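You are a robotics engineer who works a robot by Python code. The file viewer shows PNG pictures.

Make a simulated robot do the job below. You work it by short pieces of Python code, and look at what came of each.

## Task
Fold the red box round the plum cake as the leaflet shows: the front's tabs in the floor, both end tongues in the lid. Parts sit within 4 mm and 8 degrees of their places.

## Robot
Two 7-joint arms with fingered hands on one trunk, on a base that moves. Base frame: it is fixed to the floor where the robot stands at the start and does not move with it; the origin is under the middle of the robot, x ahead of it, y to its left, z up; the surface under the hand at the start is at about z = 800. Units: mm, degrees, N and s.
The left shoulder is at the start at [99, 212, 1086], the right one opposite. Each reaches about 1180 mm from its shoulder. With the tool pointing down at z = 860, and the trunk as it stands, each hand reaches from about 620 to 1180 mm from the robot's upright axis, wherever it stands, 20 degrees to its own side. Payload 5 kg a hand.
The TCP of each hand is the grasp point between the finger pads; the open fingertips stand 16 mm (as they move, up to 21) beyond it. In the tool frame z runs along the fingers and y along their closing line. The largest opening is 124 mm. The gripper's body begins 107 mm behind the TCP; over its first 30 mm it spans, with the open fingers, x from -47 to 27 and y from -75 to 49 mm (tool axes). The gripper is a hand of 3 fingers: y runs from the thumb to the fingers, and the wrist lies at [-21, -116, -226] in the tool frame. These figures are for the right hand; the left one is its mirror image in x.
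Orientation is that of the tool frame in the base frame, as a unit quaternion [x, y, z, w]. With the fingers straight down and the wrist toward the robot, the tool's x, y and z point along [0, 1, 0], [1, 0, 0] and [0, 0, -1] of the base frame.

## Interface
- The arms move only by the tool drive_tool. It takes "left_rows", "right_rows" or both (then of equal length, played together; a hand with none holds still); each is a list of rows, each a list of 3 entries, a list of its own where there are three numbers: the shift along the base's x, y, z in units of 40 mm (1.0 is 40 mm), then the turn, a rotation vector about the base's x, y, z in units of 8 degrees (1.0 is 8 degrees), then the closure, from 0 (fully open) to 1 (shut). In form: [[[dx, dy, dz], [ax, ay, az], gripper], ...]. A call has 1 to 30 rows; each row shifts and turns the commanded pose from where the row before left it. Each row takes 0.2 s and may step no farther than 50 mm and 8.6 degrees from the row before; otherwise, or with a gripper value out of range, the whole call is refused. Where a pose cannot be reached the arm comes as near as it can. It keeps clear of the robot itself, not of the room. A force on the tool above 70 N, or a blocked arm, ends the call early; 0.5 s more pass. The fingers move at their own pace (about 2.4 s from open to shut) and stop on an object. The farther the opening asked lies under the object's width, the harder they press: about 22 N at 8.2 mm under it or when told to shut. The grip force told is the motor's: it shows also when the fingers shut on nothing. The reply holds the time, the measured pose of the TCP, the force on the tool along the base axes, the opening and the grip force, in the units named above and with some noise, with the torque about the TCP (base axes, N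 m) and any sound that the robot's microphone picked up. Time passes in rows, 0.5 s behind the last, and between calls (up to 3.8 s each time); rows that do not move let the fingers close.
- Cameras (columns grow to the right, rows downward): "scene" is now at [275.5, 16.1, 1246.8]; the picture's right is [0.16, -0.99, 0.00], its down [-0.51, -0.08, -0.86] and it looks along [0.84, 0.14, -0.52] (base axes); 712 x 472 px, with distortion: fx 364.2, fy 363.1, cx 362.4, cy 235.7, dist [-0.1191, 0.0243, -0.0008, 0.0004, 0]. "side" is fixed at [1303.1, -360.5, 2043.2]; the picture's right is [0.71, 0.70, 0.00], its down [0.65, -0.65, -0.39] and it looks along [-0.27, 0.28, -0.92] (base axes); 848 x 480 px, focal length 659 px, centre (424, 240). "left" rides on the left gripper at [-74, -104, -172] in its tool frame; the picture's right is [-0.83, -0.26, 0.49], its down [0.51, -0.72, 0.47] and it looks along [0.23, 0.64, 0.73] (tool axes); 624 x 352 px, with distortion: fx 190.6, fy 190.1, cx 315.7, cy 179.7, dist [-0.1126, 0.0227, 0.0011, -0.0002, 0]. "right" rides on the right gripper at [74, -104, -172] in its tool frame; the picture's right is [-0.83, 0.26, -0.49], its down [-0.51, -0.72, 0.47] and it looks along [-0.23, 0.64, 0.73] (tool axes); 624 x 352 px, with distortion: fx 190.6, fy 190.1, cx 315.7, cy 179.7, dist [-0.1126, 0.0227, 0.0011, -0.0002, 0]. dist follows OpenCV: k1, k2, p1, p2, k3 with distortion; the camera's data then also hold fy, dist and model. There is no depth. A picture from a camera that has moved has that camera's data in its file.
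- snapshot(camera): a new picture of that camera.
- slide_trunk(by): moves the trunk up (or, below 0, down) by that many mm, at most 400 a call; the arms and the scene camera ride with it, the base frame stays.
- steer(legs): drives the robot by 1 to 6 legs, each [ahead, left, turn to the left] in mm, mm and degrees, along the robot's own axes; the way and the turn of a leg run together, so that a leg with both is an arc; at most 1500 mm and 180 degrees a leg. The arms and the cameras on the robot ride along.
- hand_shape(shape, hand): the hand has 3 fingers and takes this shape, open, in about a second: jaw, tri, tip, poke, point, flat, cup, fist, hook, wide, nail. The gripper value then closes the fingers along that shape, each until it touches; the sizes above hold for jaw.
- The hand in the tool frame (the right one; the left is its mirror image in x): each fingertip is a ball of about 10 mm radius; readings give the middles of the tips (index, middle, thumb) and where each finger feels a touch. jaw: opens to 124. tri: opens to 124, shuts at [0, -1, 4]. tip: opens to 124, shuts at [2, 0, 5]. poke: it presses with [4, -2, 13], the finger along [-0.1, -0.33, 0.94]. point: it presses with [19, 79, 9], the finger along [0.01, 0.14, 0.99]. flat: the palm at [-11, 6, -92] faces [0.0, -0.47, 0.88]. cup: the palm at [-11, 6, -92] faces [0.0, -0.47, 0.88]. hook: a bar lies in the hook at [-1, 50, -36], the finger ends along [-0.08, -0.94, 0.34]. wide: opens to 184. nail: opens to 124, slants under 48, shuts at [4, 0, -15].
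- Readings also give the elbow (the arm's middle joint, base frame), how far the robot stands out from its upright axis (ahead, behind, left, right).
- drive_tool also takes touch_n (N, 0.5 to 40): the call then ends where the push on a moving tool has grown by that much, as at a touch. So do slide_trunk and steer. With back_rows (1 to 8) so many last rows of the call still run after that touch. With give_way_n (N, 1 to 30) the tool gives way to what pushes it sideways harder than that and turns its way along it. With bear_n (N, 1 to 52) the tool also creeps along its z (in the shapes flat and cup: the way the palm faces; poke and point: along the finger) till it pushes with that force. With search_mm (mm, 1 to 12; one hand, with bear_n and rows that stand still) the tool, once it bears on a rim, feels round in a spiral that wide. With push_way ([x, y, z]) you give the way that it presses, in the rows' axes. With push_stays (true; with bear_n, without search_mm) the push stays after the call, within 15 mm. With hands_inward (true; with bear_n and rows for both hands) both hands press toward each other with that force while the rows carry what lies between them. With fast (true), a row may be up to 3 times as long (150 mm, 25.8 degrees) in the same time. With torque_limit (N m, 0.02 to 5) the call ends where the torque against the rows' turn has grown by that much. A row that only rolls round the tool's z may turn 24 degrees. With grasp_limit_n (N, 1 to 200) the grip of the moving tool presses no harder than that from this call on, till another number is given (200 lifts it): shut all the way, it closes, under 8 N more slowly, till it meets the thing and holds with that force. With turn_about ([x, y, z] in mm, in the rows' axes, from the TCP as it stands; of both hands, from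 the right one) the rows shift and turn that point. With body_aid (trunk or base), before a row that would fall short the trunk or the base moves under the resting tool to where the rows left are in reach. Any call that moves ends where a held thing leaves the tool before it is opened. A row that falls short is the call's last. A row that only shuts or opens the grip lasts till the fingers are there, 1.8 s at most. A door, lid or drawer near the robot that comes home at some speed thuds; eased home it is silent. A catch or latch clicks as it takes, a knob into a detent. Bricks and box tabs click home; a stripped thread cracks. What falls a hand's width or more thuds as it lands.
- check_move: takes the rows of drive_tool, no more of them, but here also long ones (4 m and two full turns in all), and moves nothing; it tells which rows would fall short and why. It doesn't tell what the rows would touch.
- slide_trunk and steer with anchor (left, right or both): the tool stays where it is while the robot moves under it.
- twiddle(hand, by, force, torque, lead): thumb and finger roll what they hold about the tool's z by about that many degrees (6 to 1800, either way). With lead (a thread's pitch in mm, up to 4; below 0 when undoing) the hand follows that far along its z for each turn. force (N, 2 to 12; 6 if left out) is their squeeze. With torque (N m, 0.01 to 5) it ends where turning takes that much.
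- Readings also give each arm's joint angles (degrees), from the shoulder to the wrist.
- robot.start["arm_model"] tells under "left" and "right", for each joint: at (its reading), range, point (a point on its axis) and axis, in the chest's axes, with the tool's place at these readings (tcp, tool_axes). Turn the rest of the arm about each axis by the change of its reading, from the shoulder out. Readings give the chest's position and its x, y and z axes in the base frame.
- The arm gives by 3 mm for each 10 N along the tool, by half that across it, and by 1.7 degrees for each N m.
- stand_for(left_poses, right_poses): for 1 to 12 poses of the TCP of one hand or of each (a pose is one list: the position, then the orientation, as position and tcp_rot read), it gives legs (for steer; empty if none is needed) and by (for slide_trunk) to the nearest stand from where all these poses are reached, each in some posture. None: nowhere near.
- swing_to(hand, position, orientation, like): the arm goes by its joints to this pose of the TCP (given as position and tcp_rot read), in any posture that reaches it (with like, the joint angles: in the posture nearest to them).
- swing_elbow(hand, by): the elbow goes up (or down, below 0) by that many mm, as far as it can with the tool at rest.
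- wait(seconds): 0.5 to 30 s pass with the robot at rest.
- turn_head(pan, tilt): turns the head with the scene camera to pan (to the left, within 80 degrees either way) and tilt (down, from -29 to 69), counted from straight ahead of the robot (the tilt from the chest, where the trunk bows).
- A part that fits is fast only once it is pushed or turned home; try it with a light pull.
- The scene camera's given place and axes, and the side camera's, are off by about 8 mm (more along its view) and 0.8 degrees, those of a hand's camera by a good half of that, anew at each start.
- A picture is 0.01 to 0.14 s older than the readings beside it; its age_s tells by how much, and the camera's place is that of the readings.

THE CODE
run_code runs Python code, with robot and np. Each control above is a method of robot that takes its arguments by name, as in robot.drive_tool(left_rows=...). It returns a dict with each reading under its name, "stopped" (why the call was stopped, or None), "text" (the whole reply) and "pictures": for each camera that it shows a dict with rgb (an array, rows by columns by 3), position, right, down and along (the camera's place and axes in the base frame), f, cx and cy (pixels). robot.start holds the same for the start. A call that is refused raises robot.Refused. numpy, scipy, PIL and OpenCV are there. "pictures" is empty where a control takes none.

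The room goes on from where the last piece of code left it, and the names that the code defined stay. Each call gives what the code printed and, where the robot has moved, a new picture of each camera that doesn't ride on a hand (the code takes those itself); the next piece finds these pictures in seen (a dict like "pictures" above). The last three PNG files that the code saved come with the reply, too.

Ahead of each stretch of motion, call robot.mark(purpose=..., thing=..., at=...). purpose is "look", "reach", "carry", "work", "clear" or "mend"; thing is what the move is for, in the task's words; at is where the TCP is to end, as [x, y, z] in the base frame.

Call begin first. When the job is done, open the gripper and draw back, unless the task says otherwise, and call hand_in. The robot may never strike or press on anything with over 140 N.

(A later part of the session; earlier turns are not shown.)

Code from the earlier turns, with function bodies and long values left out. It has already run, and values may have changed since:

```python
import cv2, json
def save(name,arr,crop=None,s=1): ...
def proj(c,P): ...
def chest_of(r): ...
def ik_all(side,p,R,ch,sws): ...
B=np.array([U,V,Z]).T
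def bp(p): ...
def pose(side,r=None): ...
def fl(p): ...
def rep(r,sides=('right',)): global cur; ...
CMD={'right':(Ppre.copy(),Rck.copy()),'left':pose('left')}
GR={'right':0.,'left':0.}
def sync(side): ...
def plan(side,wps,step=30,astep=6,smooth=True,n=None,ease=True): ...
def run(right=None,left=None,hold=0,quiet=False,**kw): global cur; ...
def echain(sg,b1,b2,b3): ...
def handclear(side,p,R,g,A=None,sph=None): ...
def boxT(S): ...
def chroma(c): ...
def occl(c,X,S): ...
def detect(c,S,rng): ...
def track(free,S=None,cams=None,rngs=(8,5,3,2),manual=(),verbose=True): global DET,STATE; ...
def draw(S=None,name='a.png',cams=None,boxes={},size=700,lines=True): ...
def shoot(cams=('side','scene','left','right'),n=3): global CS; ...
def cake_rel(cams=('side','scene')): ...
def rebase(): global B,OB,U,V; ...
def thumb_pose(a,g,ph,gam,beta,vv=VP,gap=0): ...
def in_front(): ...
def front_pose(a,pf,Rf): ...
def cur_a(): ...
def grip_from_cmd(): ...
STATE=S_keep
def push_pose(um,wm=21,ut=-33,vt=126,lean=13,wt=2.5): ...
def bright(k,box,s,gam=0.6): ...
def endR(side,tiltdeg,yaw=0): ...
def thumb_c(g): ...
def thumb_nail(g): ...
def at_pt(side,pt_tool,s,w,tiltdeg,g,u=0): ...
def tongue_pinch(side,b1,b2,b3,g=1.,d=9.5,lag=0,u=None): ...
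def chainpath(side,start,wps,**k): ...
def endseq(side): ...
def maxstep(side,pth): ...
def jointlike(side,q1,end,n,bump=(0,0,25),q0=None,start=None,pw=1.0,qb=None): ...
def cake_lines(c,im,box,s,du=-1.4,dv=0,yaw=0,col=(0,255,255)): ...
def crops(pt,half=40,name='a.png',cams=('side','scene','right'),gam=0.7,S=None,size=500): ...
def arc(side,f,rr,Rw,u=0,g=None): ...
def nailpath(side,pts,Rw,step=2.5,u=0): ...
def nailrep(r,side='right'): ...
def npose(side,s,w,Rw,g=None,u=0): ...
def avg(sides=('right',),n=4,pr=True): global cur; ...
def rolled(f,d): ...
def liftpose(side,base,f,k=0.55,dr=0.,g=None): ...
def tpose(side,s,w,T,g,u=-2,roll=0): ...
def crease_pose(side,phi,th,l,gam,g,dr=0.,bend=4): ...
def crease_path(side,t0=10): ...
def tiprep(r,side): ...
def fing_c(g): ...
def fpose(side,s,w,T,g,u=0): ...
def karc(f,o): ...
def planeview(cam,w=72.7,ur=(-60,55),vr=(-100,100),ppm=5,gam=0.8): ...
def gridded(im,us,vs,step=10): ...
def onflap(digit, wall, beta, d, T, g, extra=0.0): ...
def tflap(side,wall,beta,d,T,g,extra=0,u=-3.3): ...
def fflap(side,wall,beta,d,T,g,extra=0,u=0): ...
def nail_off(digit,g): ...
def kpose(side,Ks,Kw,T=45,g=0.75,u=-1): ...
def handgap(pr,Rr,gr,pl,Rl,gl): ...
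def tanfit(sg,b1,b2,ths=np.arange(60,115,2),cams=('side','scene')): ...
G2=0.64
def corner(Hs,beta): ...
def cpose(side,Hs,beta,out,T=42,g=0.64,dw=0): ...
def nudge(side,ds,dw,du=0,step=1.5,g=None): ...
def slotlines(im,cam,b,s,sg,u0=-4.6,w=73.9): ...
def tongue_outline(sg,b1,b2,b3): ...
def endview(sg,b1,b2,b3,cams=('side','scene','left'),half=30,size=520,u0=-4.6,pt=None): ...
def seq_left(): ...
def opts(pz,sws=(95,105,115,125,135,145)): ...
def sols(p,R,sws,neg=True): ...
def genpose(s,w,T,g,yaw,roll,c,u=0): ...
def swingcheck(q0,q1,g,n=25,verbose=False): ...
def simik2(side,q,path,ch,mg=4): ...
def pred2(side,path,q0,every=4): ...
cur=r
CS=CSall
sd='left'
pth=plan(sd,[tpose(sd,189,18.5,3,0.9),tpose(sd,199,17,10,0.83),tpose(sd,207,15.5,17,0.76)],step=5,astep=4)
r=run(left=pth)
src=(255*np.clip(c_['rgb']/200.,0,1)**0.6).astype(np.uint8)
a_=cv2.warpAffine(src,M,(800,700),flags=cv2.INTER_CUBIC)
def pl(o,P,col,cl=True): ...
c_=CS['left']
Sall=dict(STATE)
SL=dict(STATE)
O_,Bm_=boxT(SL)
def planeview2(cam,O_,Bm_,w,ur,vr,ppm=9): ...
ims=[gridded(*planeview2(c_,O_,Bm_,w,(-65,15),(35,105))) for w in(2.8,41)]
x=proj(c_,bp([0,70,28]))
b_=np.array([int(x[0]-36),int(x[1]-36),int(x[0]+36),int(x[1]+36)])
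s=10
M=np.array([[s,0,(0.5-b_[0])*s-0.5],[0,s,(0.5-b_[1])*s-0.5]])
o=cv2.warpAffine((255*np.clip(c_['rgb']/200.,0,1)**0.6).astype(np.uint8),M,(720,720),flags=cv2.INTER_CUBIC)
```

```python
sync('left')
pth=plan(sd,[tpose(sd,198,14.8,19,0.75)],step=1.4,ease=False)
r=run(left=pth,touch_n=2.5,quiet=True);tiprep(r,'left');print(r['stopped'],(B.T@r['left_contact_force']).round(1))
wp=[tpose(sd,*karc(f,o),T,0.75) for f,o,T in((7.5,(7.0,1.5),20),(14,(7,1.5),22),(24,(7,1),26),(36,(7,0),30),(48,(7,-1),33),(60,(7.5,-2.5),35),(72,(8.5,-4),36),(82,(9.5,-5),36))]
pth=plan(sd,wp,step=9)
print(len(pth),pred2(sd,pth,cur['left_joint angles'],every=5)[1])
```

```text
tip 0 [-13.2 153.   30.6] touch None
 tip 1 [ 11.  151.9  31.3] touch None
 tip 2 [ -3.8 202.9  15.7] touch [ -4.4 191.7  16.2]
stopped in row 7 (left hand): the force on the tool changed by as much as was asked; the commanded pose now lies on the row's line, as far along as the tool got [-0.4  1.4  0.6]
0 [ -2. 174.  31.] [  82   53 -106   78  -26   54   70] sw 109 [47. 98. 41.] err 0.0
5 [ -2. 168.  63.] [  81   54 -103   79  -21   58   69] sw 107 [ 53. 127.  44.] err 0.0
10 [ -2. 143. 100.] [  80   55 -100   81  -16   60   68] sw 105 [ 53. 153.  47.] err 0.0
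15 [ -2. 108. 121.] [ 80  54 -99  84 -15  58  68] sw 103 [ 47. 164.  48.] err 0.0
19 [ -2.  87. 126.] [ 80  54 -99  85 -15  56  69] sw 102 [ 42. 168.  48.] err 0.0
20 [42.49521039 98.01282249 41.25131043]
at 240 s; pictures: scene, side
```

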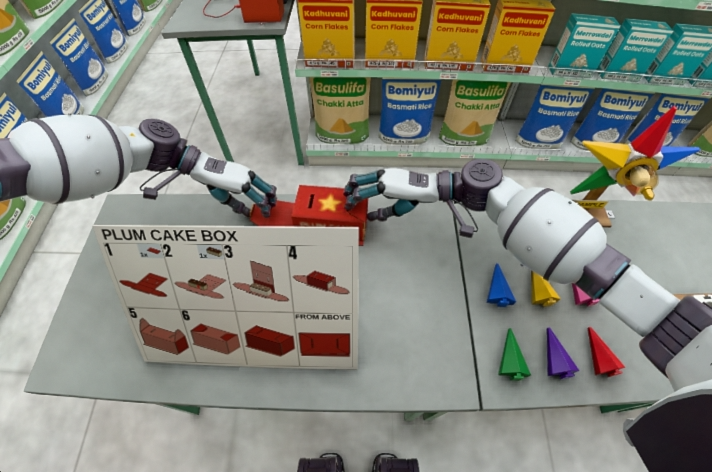

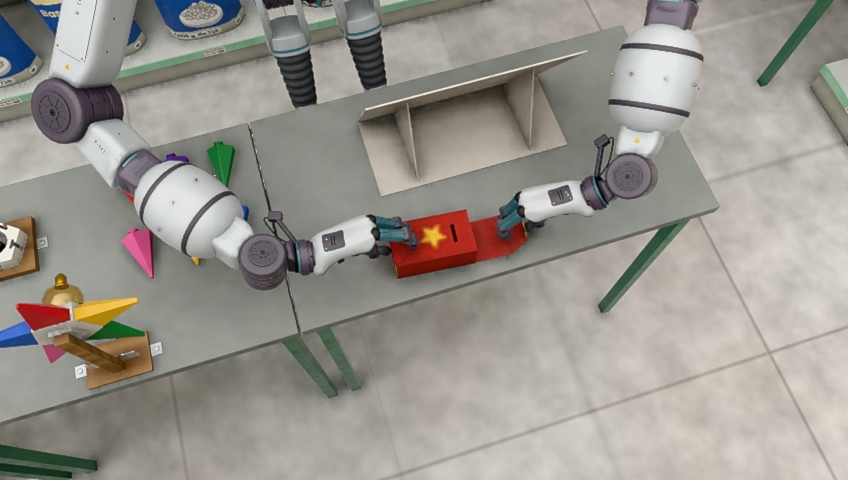

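```python
robot.mark(purpose='work',thing='red box: raise the left end wall',at=fl(pth[-1][0]))
r=run(left=pth,hold=1);tiprep(r,'left')
shoot();STATE.update(l1=81,l2=3,l3=89)
track(['du','dv','yaw','l1','l2'],rngs=(6,4,3,2))
ch=chest_of(cur);p,R=pose('left');print(cur['left_elbow'])
for t_ in ik_all('left',p,R,ch,[102,110,116,122,128]):
    if t_[1][5]>0 and t_[1][0]>0: print(t_[0],t_[1].round(),t_[3].round())
draw(boxes={'left':(220,150,420,350)})
```

```text
t 244.2 stopped: None {'left_touch': [None, None, [0.2, -18.1, 9.7]], 'right_touch': [[8.6, 25.4, 10.5], [-16.3, 25.9, 9.8], None]}
  left [ -0.3  86.4 125.2] z [ 0.   -0.58 -0.81] y [ 0.   -0.81  0.58] F [-0.5  0.5  0.8] open 27.6 0.1
    q [ 79  54 -98  86 -16  55  70] sw 101 clear [ 41. 170.] tips [[-9.2, 23.8, 5.5], [15.0, 25.0, 5.2], [-0.5, -25.6, 3.5]]
    err left [ 1.7 -0.2 -0.4] [ 0.5 -0.2  0.2]
 tip 0 [ -9.4  63.8 134.5] touch None
 tip 1 [ 14.8  63.  135.5] touch None
 tip 2 [ -0.8 105.2 107.4] touch [ -0.   95.5 106.7]
{'side': 64, 'scene': 70, 'left': 84, 'right': 53} med 0.44 du 0.8±0.1, dv -3.6±0.4, yaw -0.7±0.1, l1 81.1±0.6, l2 -3.3±1.7
[928.7, 604.0, 1241.6]
102 [ 80.  54. -99.  85. -15.  55.  69.] [ 930.  602. 1245.]
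110 [  89.   52. -112.   85.   -5.   54.   63.] [ 944.  588. 1279.]
116 [  94.   50. -121.   85.    2.   54.   57.] [ 954.  574. 1304.]
122 [  99.   48. -129.   85.    9.   54.   52.] [ 962.  558. 1327.]
128 [ 103.   46. -137.   85.   16.   55.   47.] [ 969.  539. 1349.]
at 244 s; pictures: scene, side, a.png
```

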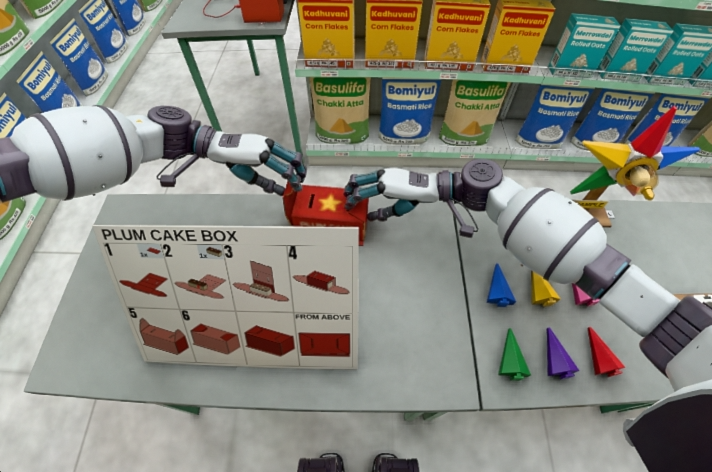

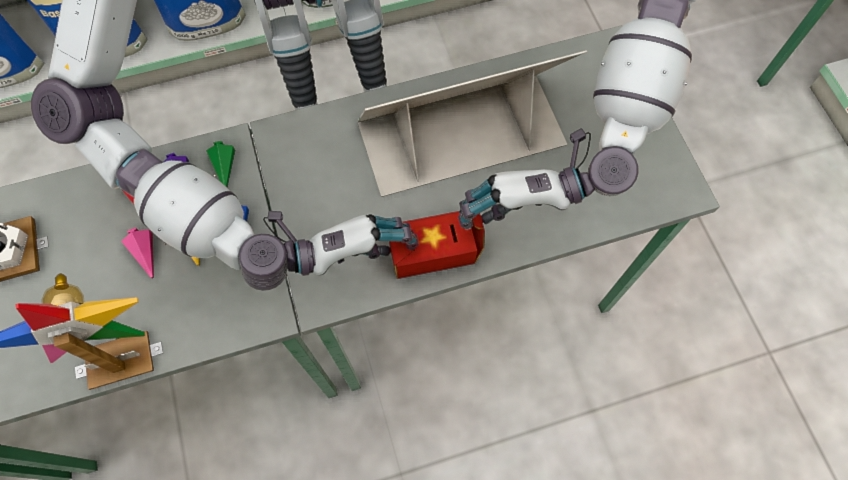

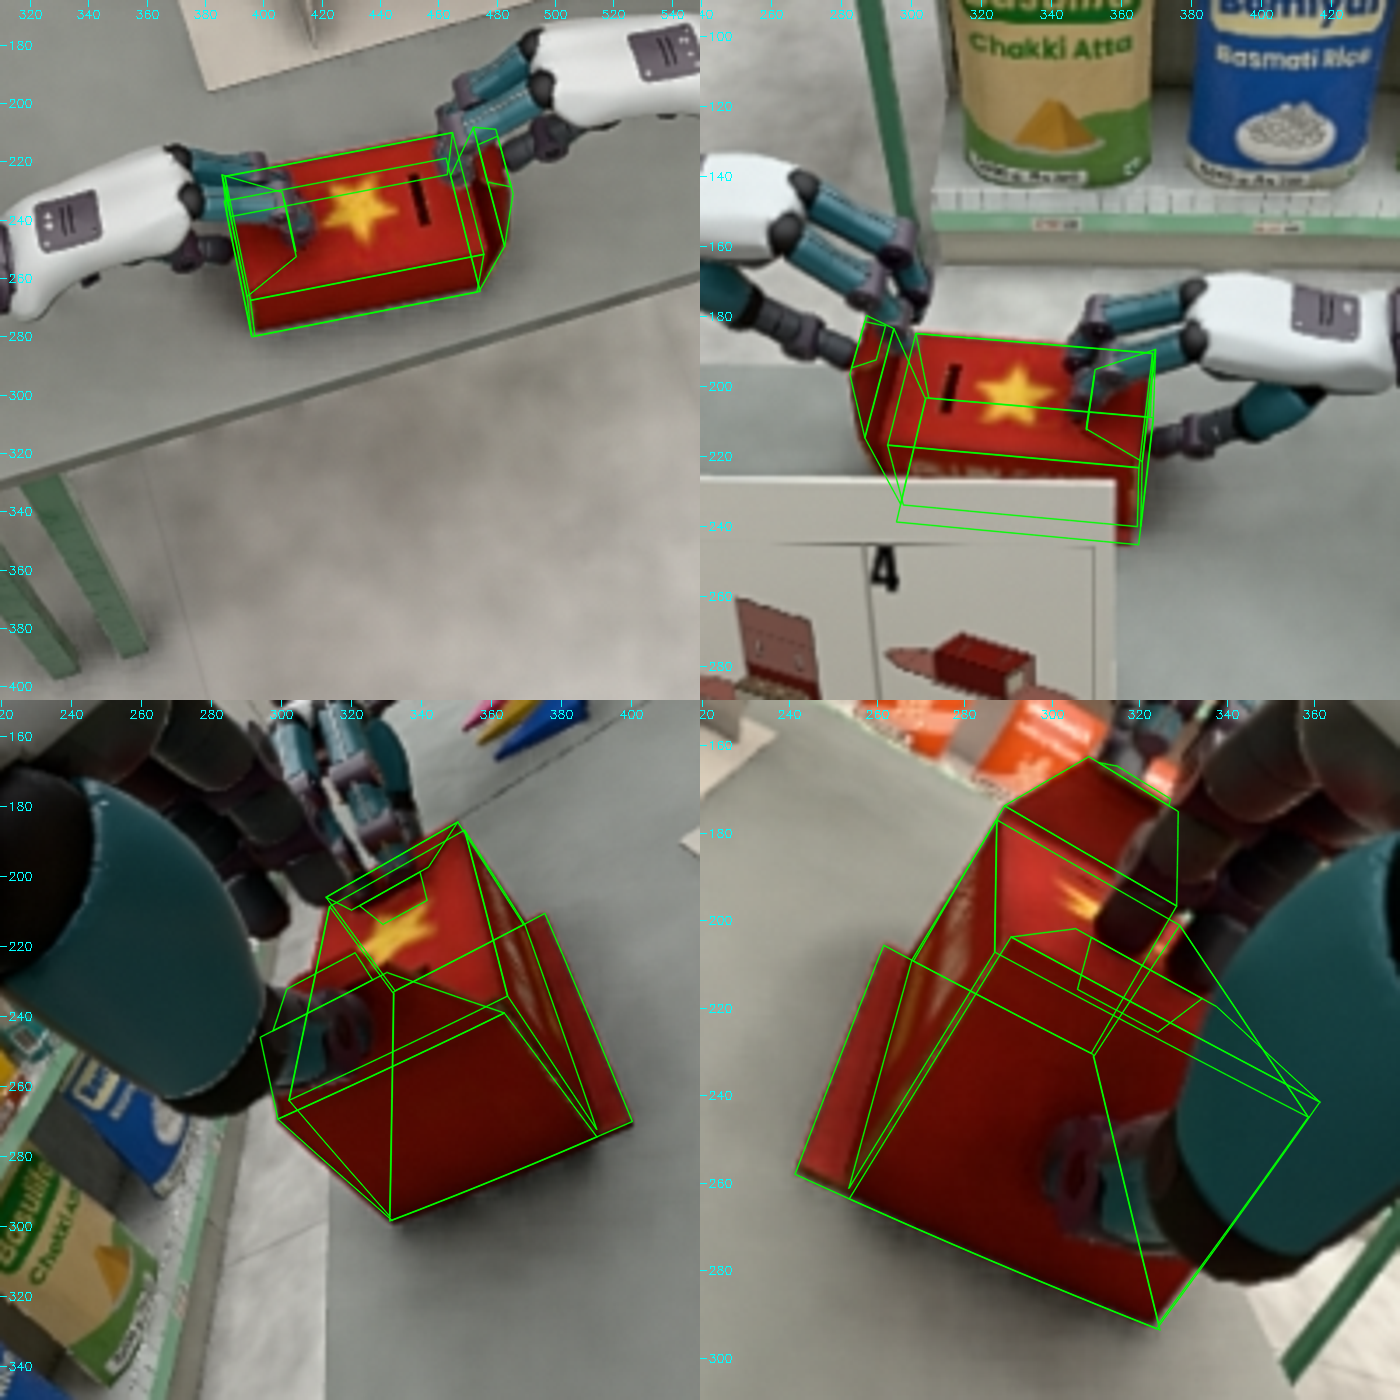

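```python
STATE.update(du=0,dv=0,yaw=0,l1=81,l2=1)
def slotfit(sg,cams=('side','scene'),w=73.9):
    for k in cams:
        im,us,vs=planeview(CS[k],w=w,ppm=4);R_=im[...,0].astype(float)
        m=(abs(vs-sg*42.3)<12);n=(abs(us)<12);pr=R_[n][:,m].mean(0);th_=(pr.min()+np.percentile(pr,85))/2;vv=vs[m][pr<th_]
        m2=(abs(vs-vv.mean())<2);n2=(abs(us)<30);p2=R_[n2][:,m2].mean(1);t2=(np.percentile(p2,20)+np.percentile(p2,90))/2;uu=us[n2][p2<t2]
        print(k,'v %.1f..%.1f mid %.1f  u %.1f..%.1f mid %.1f'%(vv.min(),vv.max(),vv.mean(),uu.min(),uu.max(),(uu.min()+uu.max())/2))
slotfit(1)
robot.mark(purpose='reach',thing='red box: outer side of the left flap',at=fl(fpose(sd,172,74,40,G2)[0]))
r=robot.swing_elbow(hand='left',by=65);cur=r;rep(r,('left',));sync('left')
wp=[tpose(sd,135,97,37,0.73),fpose(sd,140,118,37,0.68),fpose(sd,171,100,39,G2),fpose(sd,177,80,40,G2)]
p1=plan(sd,wp,step=18,astep=5)
S_=dict(STATE);S_.update(l1=46,l2=1)
print([min(handclear(sd,*a_,S_).values()) for a_ in p1])
wp2=[fpose(sd,168,78,40,G2),fpose(sd,150,89,40,G2),fpose(sd,121,100,41,G2),fpose(sd,89,106,42,G2),fflap(sd,90,25,31,42,G2),fflap(sd,90,42,33.5,42,G2),cpose(sd,79.4,54,6),cpose(sd,79.4,60,3)]
kc=CMD[sd];gk=GR[sd];CMD[sd]=p1[-1][:2];GR[sd]=G2;p2=plan(sd,wp2,step=8,astep=4);CMD[sd]=kc;GR[sd]=gk
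_,w_=pred2(sd,p1+p2+[fpose(sd,47,85,42,G2)],cur['left_joint angles'],every=5);print(w_,len(p1),len(p2))
```

```text
side v 38.2..44.8 mid 41.5  u -17.5..19.2 mid 0.9
scene v 39.0..46.0 mid 42.5  u -17.5..20.2 mid 1.4
t 245.6 stopped: None {'left_touch': [None, None, [-0.3, -18.0, 9.2]], 'right_touch': [[9.0, 25.2, 9.0], [-16.1, 26.5, 8.5], None]}
  left [ -0.3  86.2 125.2] z [ 0.   -0.58 -0.81] y [ 0.   -0.81  0.58] F [-0.   1.2 -1.5] open 28.0 0.0
    q [  95   50 -122   86    3   54   56] sw 117 clear [ 71. 169.] tips [[-9.2, 23.8, 5.5], [15.0, 25.0, 5.2], [-0.1, -26.7, 4.3]]
[15, 7, -5, -4, 9, 12, 11, 11, 8, 8]
0 [ -1.  96. 122.] [  95   50 -122   84    3   56   56] sw 117 [ 70. 165.  25.] err 0.0
5 [ -3. 173. 101.] [  92   52 -122   76    4   65   53] sw 120 [ 78. 139.  25.] err 0.0
10 [ -3. 200.  61.] [  86   50 -121   67    6   72   49] sw 123 [68. 88. 26.] err 0.0
15 [ -3. 176.  73.] [  87   50 -121   71    6   69   50] sw 122 [63. 99. 26.] err 0.0
20 [ -3. 138.  84.] [  88   50 -120   75    7   66   50] sw 120 [ 52. 105.  27.] err 0.1
25 [ -3. 103.  93.] [  88   49 -119   78    8   62   50] sw 118 [ 45. 112.  28.] err 0.0
30 [-3. 78. 87.] [  87   48 -119   79    8   60   50] sw 117 [ 37. 105.  28.] err 0.0
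31 [-3. 74. 67.] [  86   46 -119   77    9   60   49] sw 118 [28. 85. 28.] err 0.0
[28.47704086 85.18642467 24.9197894 ] 10 21
at 246 s; pictures: scene, side
```

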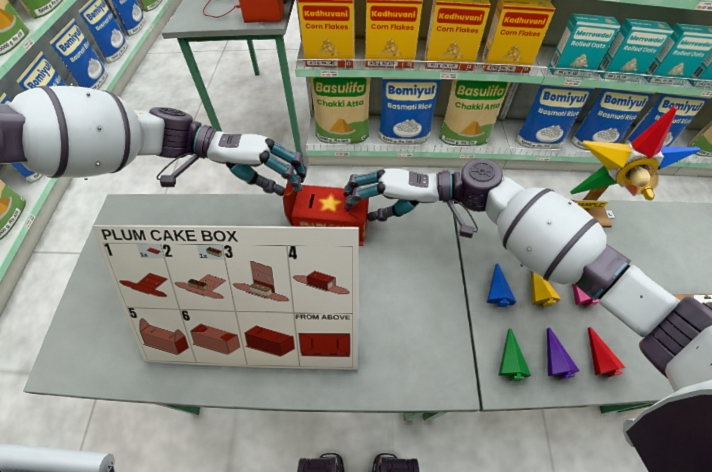

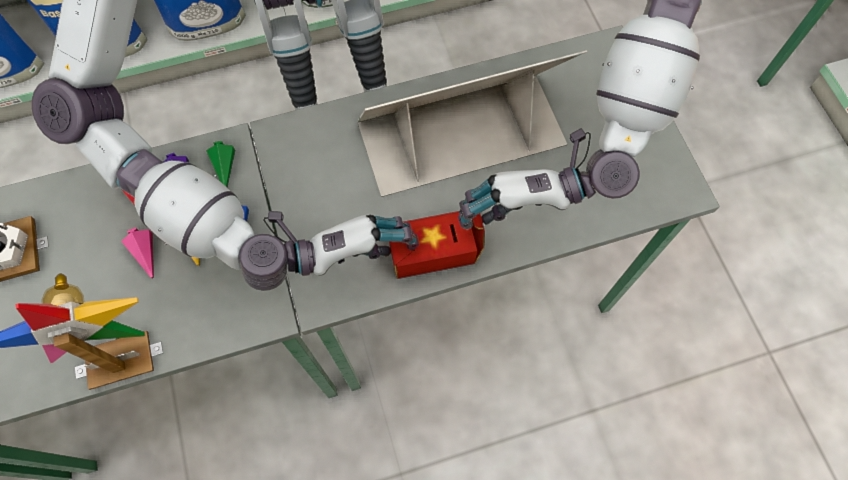

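```python
r=run(left=p1);tiprep(r,'left')
shoot();STATE.update(l1=46,l2=1,l3=89)
track(['l1','l2'],rngs=(10,6,4,3,2))
print([x.round(1) for x in echain(1,STATE['l1'],STATE['l2'],89)])
crops(bp([0,150,75]),50,S=STATE,cams=('side','scene','left','right'),size=420)
```

```text
t 248.1 stopped: None {'right_touch': [[8.4, 26.2, 9.5], [-16.5, 26.0, 9.4], None]}
  left [ -4.9 203.2  62.6] z [-0.01 -0.65 -0.76] y [-0.   -0.76  0.65] F [0.  0.5 0.7] open 44.8 0.2
    q [  86   50 -120   67    6   73   49] sw 123 clear [69. 88.] tips [[-9.1, 30.1, 4.8], [15.8, 32.3, 5.7], [-0.1, -34.1, 2.7]]
    err left [-1.6 -1.4 -0.3] [-0.2  0.2 -0.4]
 tip 0 [-14.1 177.2  78.3] touch None
 tip 1 [ 10.8 174.8  79. ] touch None
 tip 2 [ -4.9 227.5  38.5] touch None
{'side': 97, 'scene': 96, 'left': 44, 'right': 68} med 0.78 l1 41.2±0.3, l2 1.6±1.7
[array([ 0. , 80. ,  1.2]), array([  0. , 136.7,  50.9]), array([  0. , 163.5,  75.8]), array([  0. , 153.5,  87. ])]
at 248 s; pictures: scene, side, a.png
```

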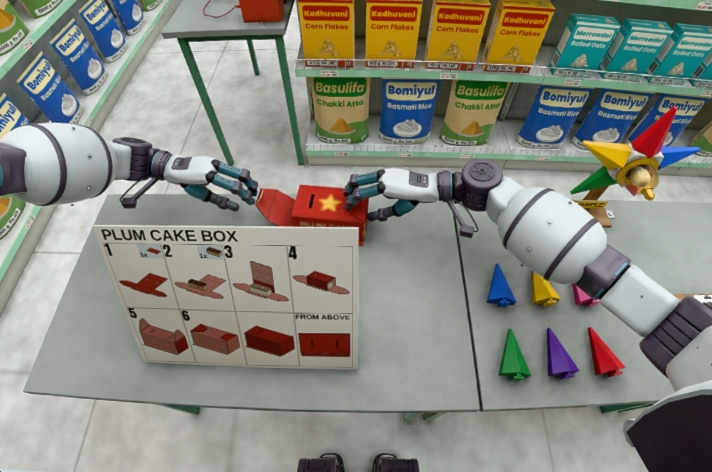

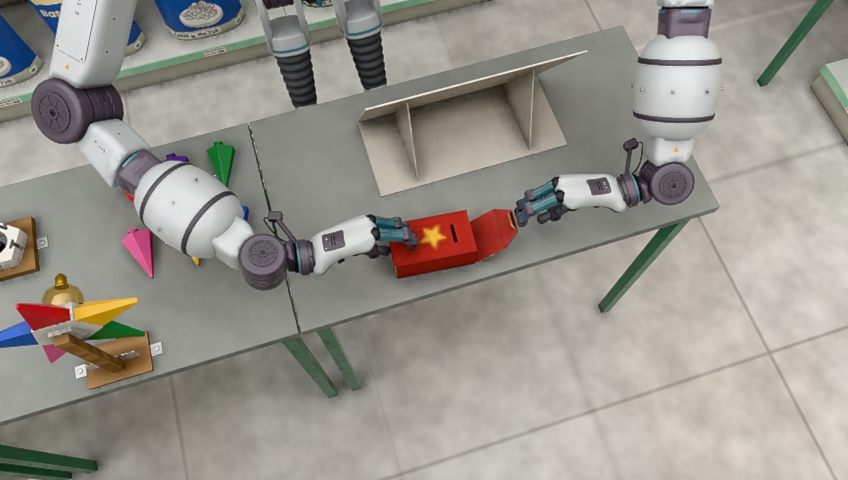

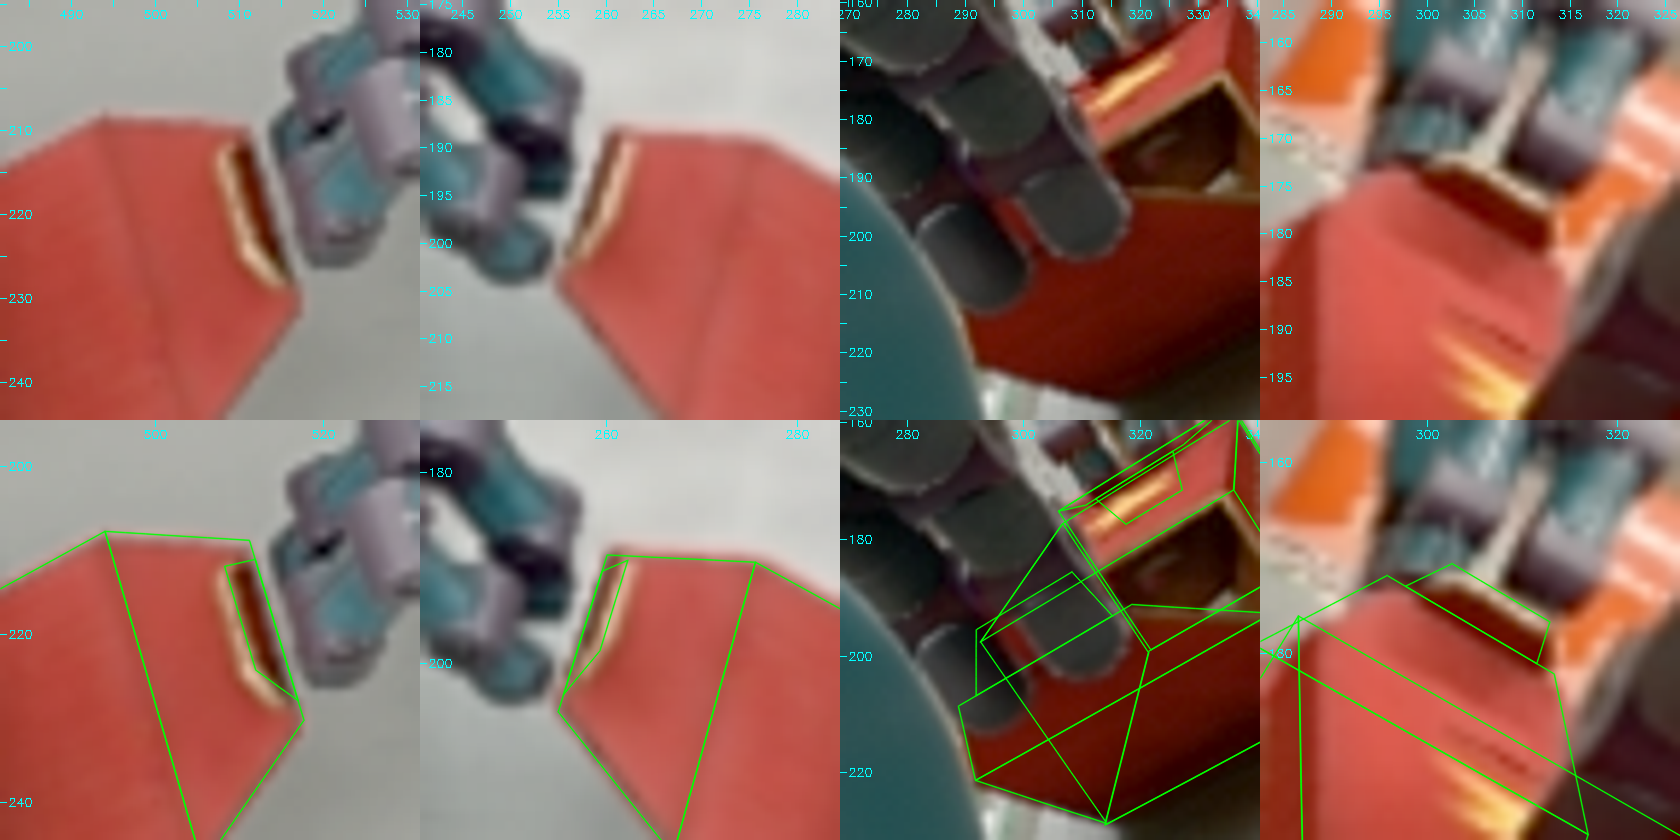

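```python
sync('left')
wp2=[fpose(sd,179,71,40,G2),fpose(sd,174,70.5,40,G2),fpose(sd,165,78.5,40,G2),fpose(sd,150,89,40,G2),fpose(sd,121,100,41,G2),fpose(sd,89,106,42,G2),fflap(sd,90,25,31,42,G2),fflap(sd,90,42,33.5,42,G2),cpose(sd,79.4,54,6),cpose(sd,79.4,60,3.5)]
p2=plan(sd,wp2,step=7,astep=4)
print(len(p2),pred2(sd,p2,cur['left_joint angles'],every=0)[1])
robot.mark(purpose='work',thing='red box: left end wall up, flap over the lid',at=fl(p2[-1][0]))
r=run(left=p2,hold=2);tiprep(r,'left');tiprep(r,'right')
shoot()
endview(1,90.3,60,92,cams=('side','scene','right'),u0=1.1)
```

```text
26 [35.88420809 79.9561536  27.04227736]
t 254.2 stopped: None {'left_mean force': [1.36, 1.71, 2.04], 'left_touch': [[-7.6, 29.0, 12.9], [15.5, 28.9, 12.7], None], 'right_mean force': [-0.42, -0.3, 9.52], 'right_touch': [[7.7, 25.7, 8.7], [-16.0, 26.0, 8.6], [-1.0, -24.1, 11.2]]}
  left [-3.2 79.5 87.4] z [ 0.01 -0.67 -0.75] y [ 0.   -0.75  0.67] F [-0.6  0.1  2.6] open 46.3 0.1
    q [  87   48 -118   80    8   59   50] sw 117 clear [ 35. 106.] tips [[-8.4, 31.6, 4.9], [14.9, 33.7, 6.5], [-0.3, -33.9, 3.0]]
    err left [0.1 1.2 0.6] [ 0.2 -0.4  0.7]
 tip 0 [-11.4  52.6 104.7] touch [-10.5  49.2  97. ]
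 tip 1 [ 11.9  50.2 105.1] touch [12.6 49.7 97.3]
 tip 2 [ -3.6 102.8  62.5] touch None
 mean F [0.3 2.2 2. ] heard None
 tip 0 [-10.4 -43.9  84.3] touch [-10.6 -45.8  77.6]
 tip 1 [ 12.8 -43.7  84.3] touch [ 13.1 -45.8  77.8]
 tip 2 [ -3.2 -91.9  41. ] touch [ -2.3 -80.8  42. ]
 mean F [-0.2 -0.5  9.5] heard None
at 254 s; pictures: scene, side, a.png
```

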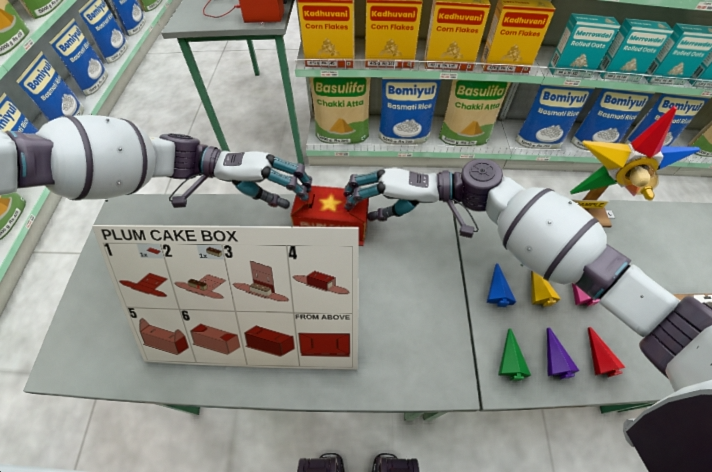

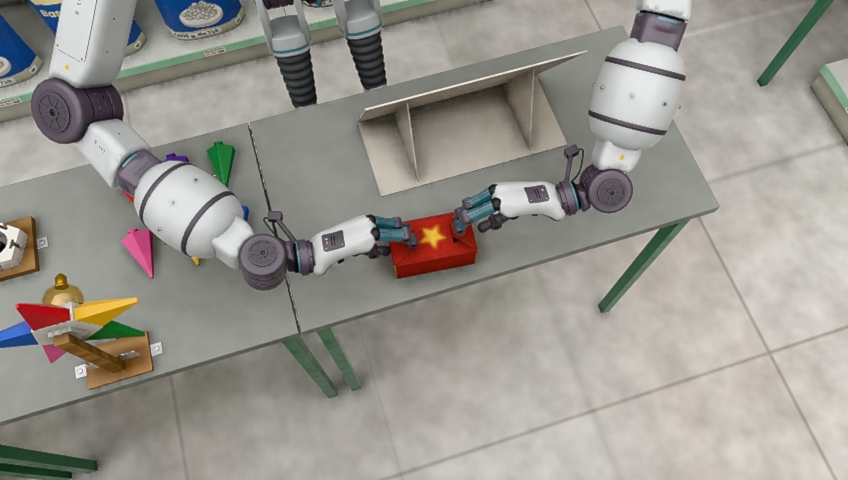

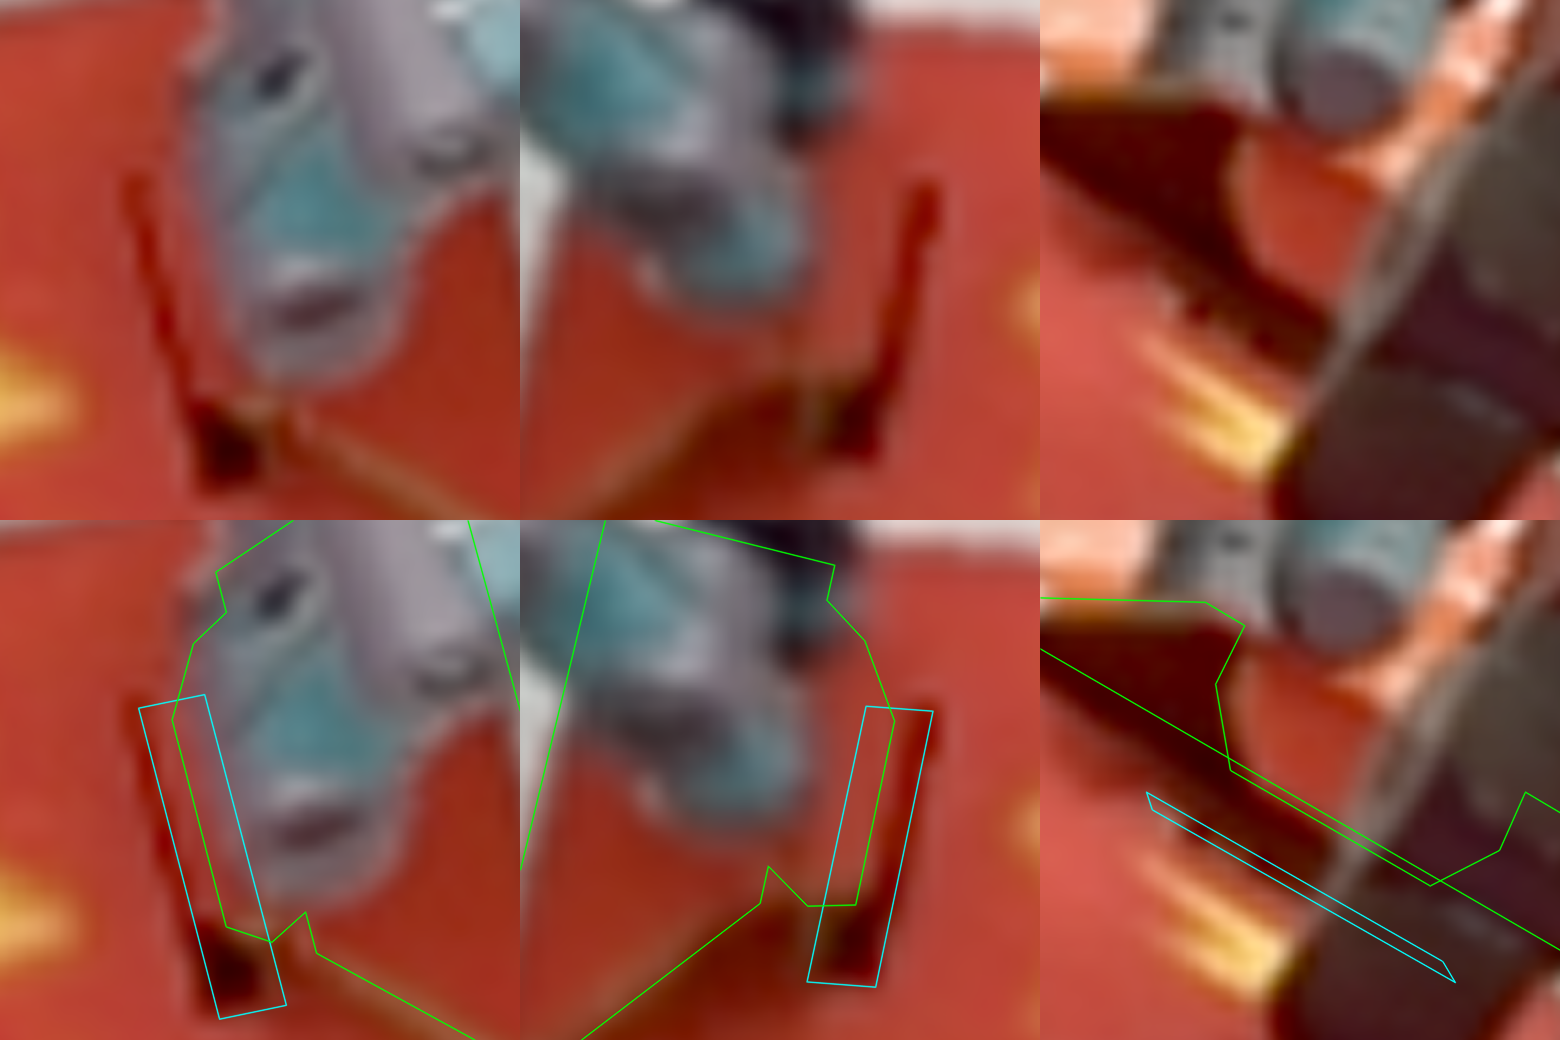

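```python
robot.mark(purpose='work',thing='red box: left tongue into the lid slot',at=fl(fpose(sd,46.5,84,42,G2)[0]))
pth=nudge('left',-0.8,-10.5,step=1.8)
r=run(left=pth,hold=1,touch_n=4);tiprep(r,'left');print(r.get('heard'))
shoot()
endview(1,89,76,92,cams=('side','scene','right'),u0=1.1)
```

```text
t 256.1 stopped: None {'left_touch': [[-8.8, 26.9, 11.9], [17.8, 28.6, 13.7], None], 'right_touch': [[9.7, 25.8, 9.5], [-16.9, 25.3, 8.7], [0.3, -25.2, 11.4]]}
  left [-3.5 78.2 75.8] z [ 0.01 -0.67 -0.74] y [ 0.   -0.74  0.67] F [ 0.1 -0.3  3.1] open 44.9 0.1
    q [  86   47 -118   78    8   60   49] sw 117 clear [31. 96.] tips [[-7.3, 30.5, 5.1], [16.1, 31.9, 4.9], [-0.3, -33.9, 3.0]]
    err left [-0.2  0.7 -0.5] [ 0.1 -0.3  0.6]
 tip 0 [-10.6  52.   92.3] touch [-12.   50.1  84.8]
 tip 1 [12.8 51.3 93.5] touch [14.6 47.9 84.7]
 tip 2 [ -3.9 101.4  50.9] touch None
None
at 256 s; pictures: scene, side, a.png
```

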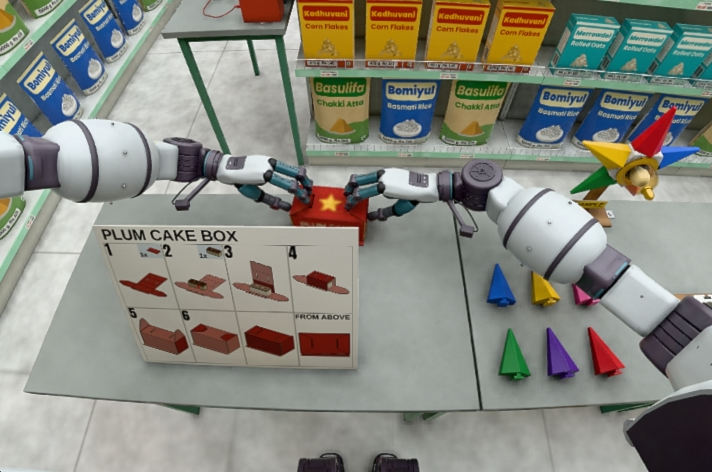

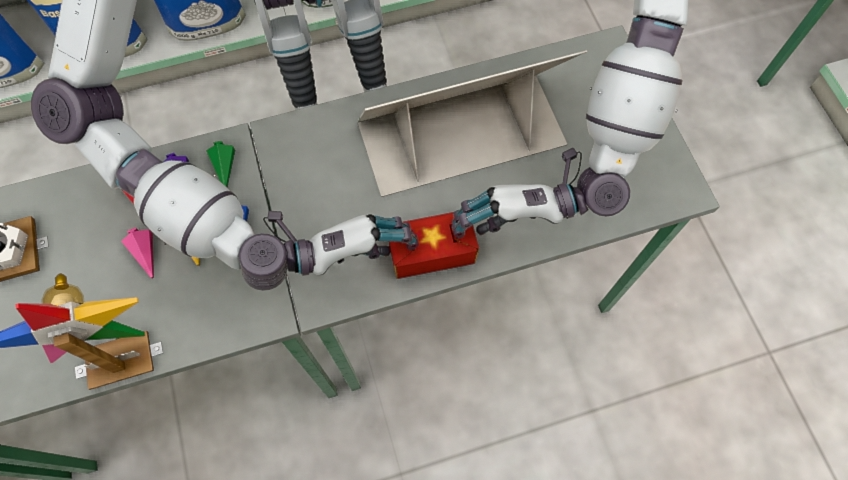

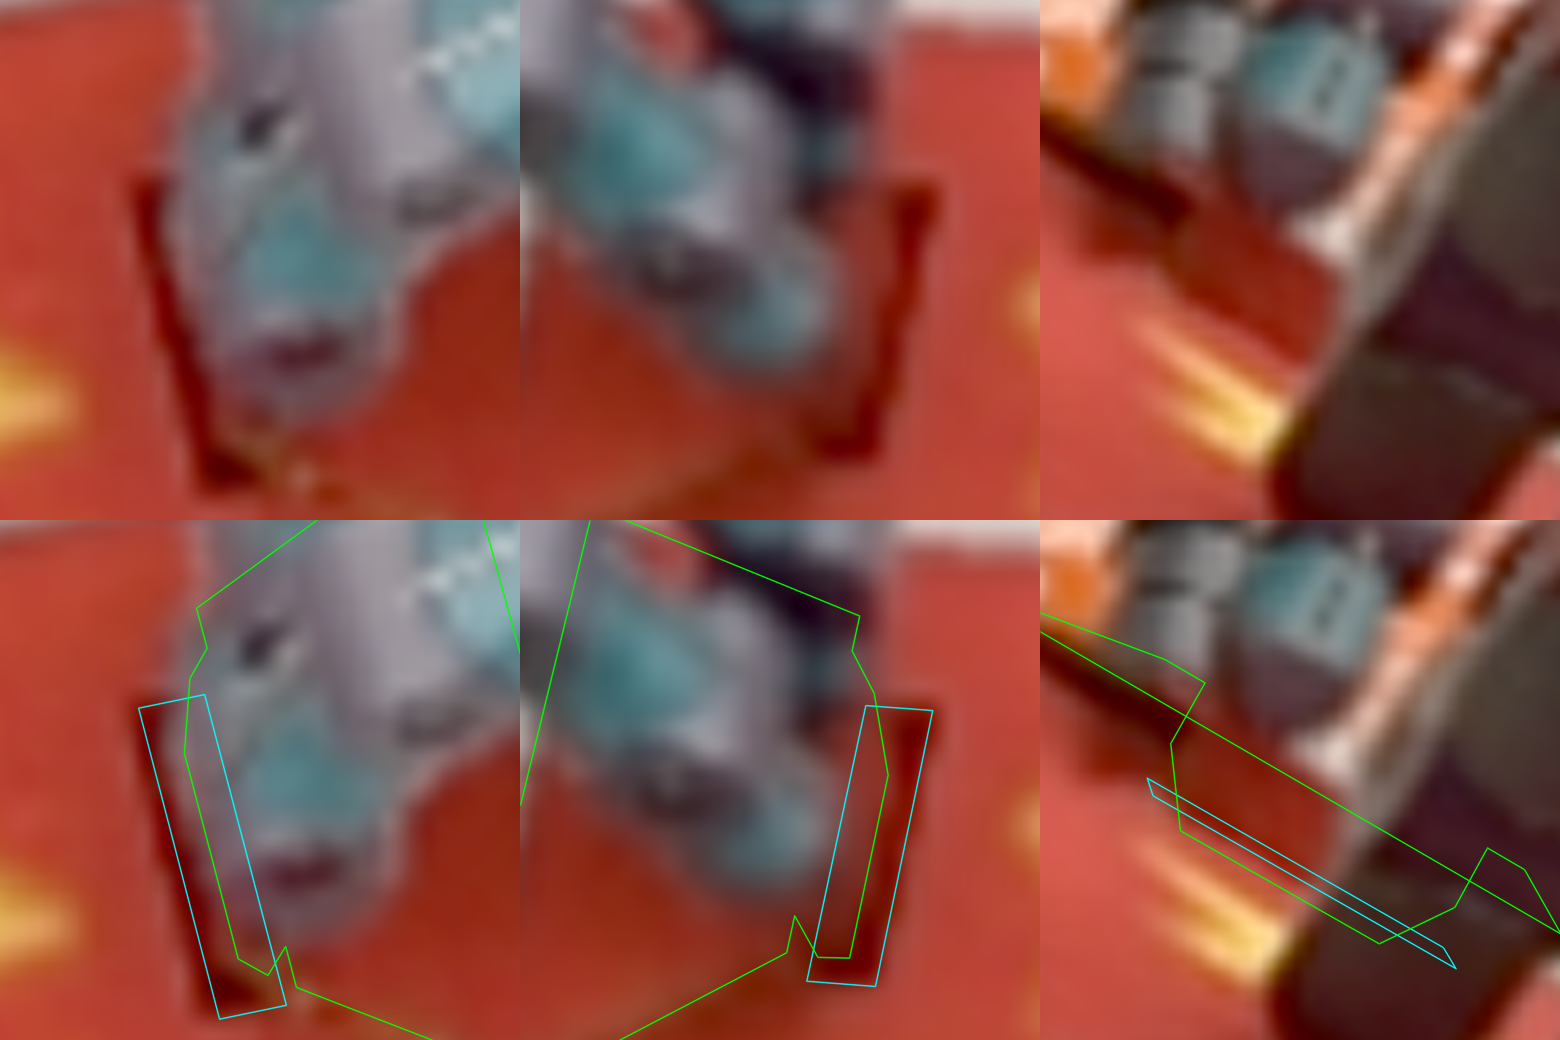

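```python
p,R=CMD['left']
pth=plan('left',[(p+B@[0,-2.5,-4],R,G2),(p+B@[0,-5,-10],R,G2)],step=1.6,ease=False)
r=run(left=pth,hold=3,touch_n=9);tiprep(r,'left');tiprep(r,'right');print(r.get('heard'))
shoot()
endview(1,90,90,92,cams=('side','scene','right'),u0=1.1)
```

```text
t 258.9 stopped: None {'left_mean force': [0.48, 0.75, 5.11], 'left_touch': [[-7.0, 26.8, 11.4], [17.1, 27.1, 10.5], None], 'right_mean force': [-0.26, -1.88, 9.44], 'right_touch': [[8.8, 27.1, 8.8], [-14.8, 27.0, 8.6], [-0.1, -24.7, 10.1]], 'heard': 'click'}
  left [-2.5 74.5 68.5] z [ 0.01 -0.67 -0.74] y [-0.   -0.74  0.67] F [-0.8  1.5  5.6] open 46.6 0.1
    q [  85   47 -118   78    8   60   49] sw 117 clear [26. 86.] tips [[-8.5, 32.4, 5.0], [15.5, 31.8, 4.2], [-0.3, -33.9, 3.0]]
    err left [0.8 2.1 2.2] [-0.2 -0.3  0.2]
 tip 0 [-11.   47.1  86.5] touch [-9.5 47.  78. ]
 tip 1 [13.  48.2 86.8] touch [14.6 47.5 79. ]
 tip 2 [-2.8 97.7 43.5] touch None
 mean F [0.  0.9 5.1] heard click
 tip 0 [-13.1 -43.2  83.9] touch [-12.9 -45.3  77.4]
 tip 1 [ 10.7 -44.1  83.9] touch [ 10.7 -45.7  77.4]
 tip 2 [ -4.8 -93.4  41.2] touch [ -4.5 -82.6  41.3]
 mean F [ 0.8 -1.7  9.4] heard click
click
at 259 s; pictures: scene, side, a.png
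```

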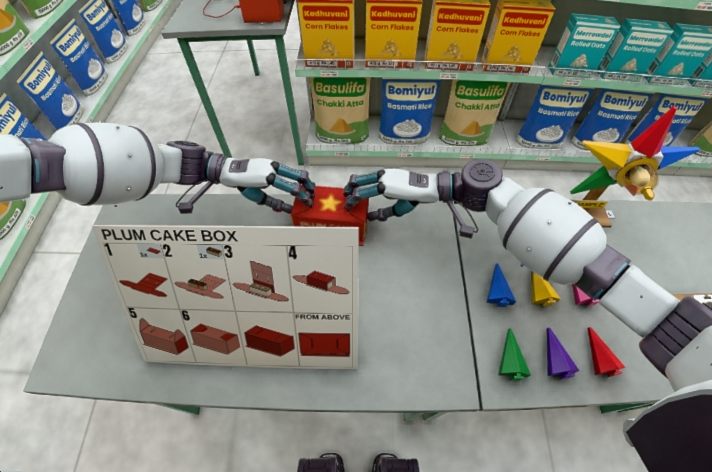

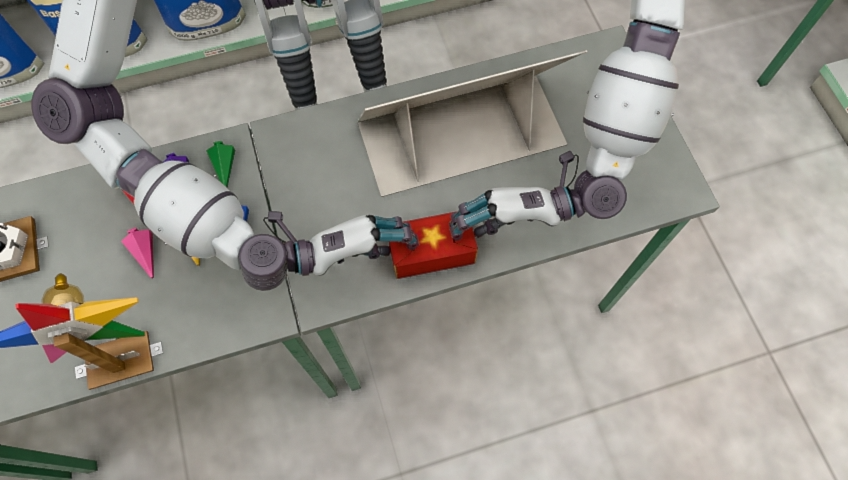

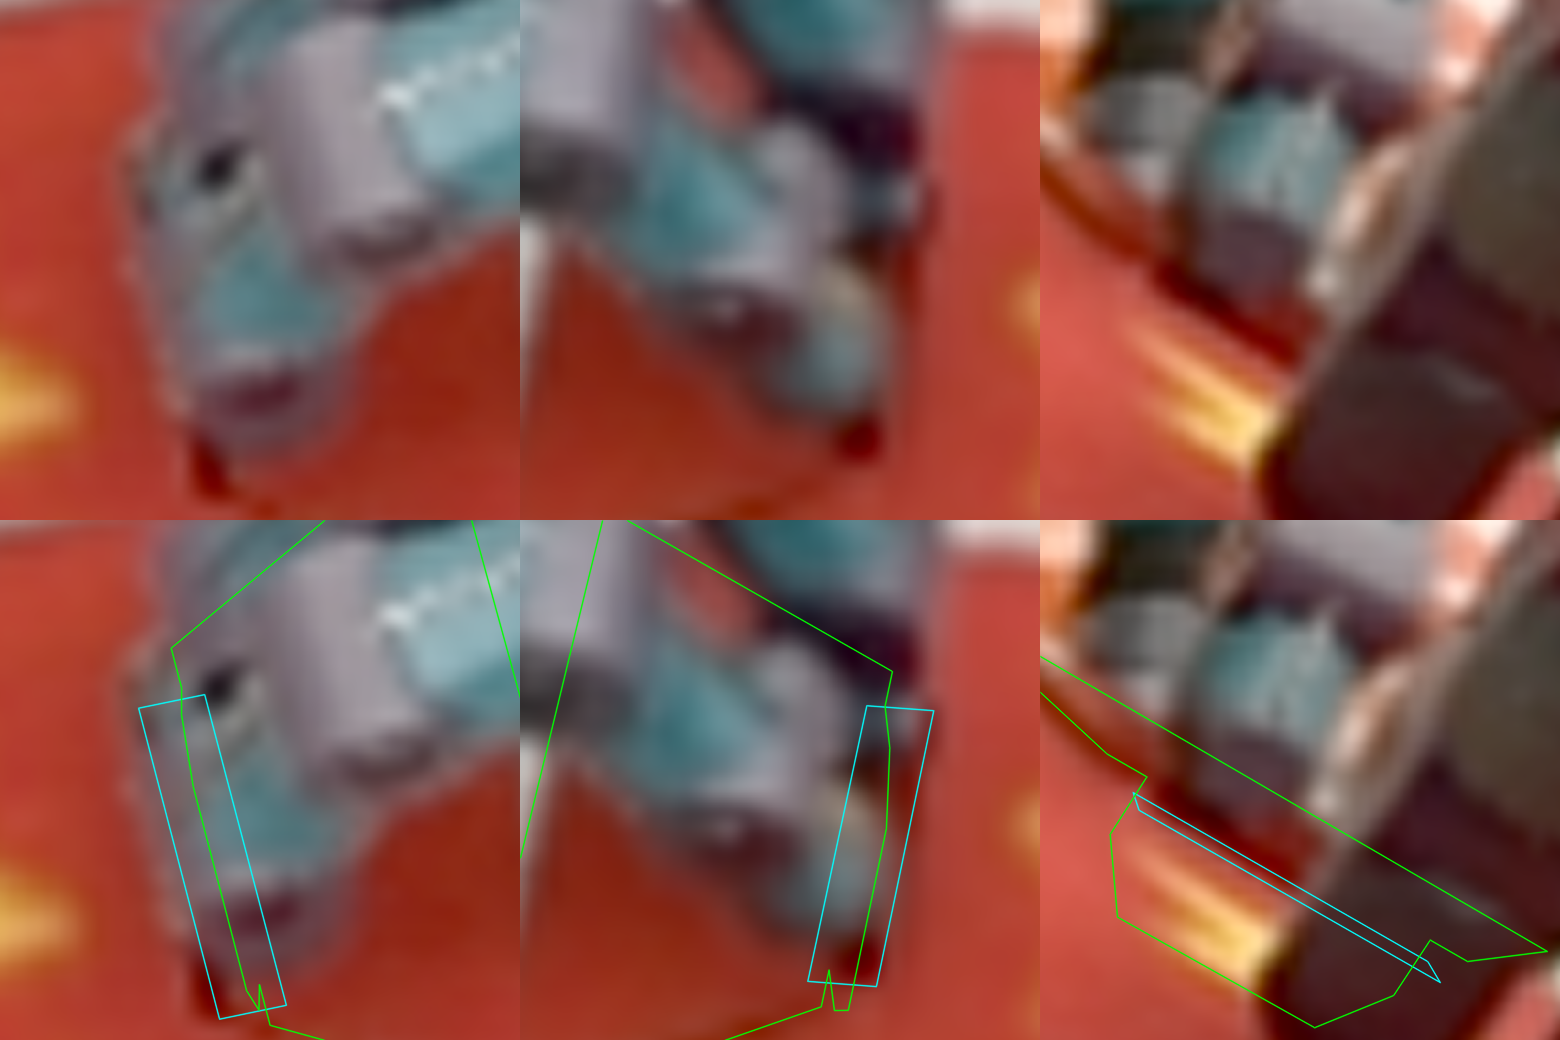

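```python
sync('left');sync('right')
P={}
for s_,sg in(('left',1),('right',-1)):
    p,R=CMD[s_]
    P[s_]=plan(s_,[(p+B@[0,sg*7,9],R,G2),(p+B@[0,sg*35,55],R,0.4),(p+B@[0,sg*60,125],R,0.0)],n=11)
    _,w_=pred2(s_,P[s_],cur[s_+'_joint angles'],every=5);print(s_,w_)
STATE.update(l1=90.3,l2=89.7,l3=90)
print([int(handgap(*a_,*b_)) for a_,b_ in zip(P['right'],P['left'])])
print([min(handclear('left',*a_,STATE).values()) for a_ in P['left']],[min(handclear('right',*a_,STATE).values()) for a_ in P['right']])
```

```text
0 [-3. 80. 76.] [  86   47 -118   78    8   61   49] sw 117 [31. 93. 29.] err 0.0
5 [ -3. 115. 135.] [  91   52 -119   82    6   62   53] sw 116 [ 66. 153.  28.] err 0.0
10 [ -3. 135. 193.] [  97   56 -119   85    5   63   58] sw 115 [ 99. 211.  28.] err 0.0
left [30.72173652 93.25665513 27.65066726]
0 [ -4. -77.  73.] [ 41  39 -51  91 129 -46 -89] sw 63 [128.  88.  35.] err 0.0
5 [  -4. -111.  132.] [ 42  45 -50  97 131 -47 -85] sw 66 [ 87. 147.  33.] err 0.0
10 [  -4. -131.  190.] [ 45  49 -49 101 132 -47 -80] sw 68 [ 72. 206.  32.] err 0.0
right [71.93929702 88.03956763 32.13869246]
[83, 91, 100, 109, 118, 124, 128, 131, 133, 134, 134]
[6, 16, 28, 38, 50, 63, 76, 88, 98, 106, 113] [3, 13, 24, 35, 46, 58, 71, 83, 93, 101, 109]
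at 259 s; pictures: none, as the robot has not moved
```

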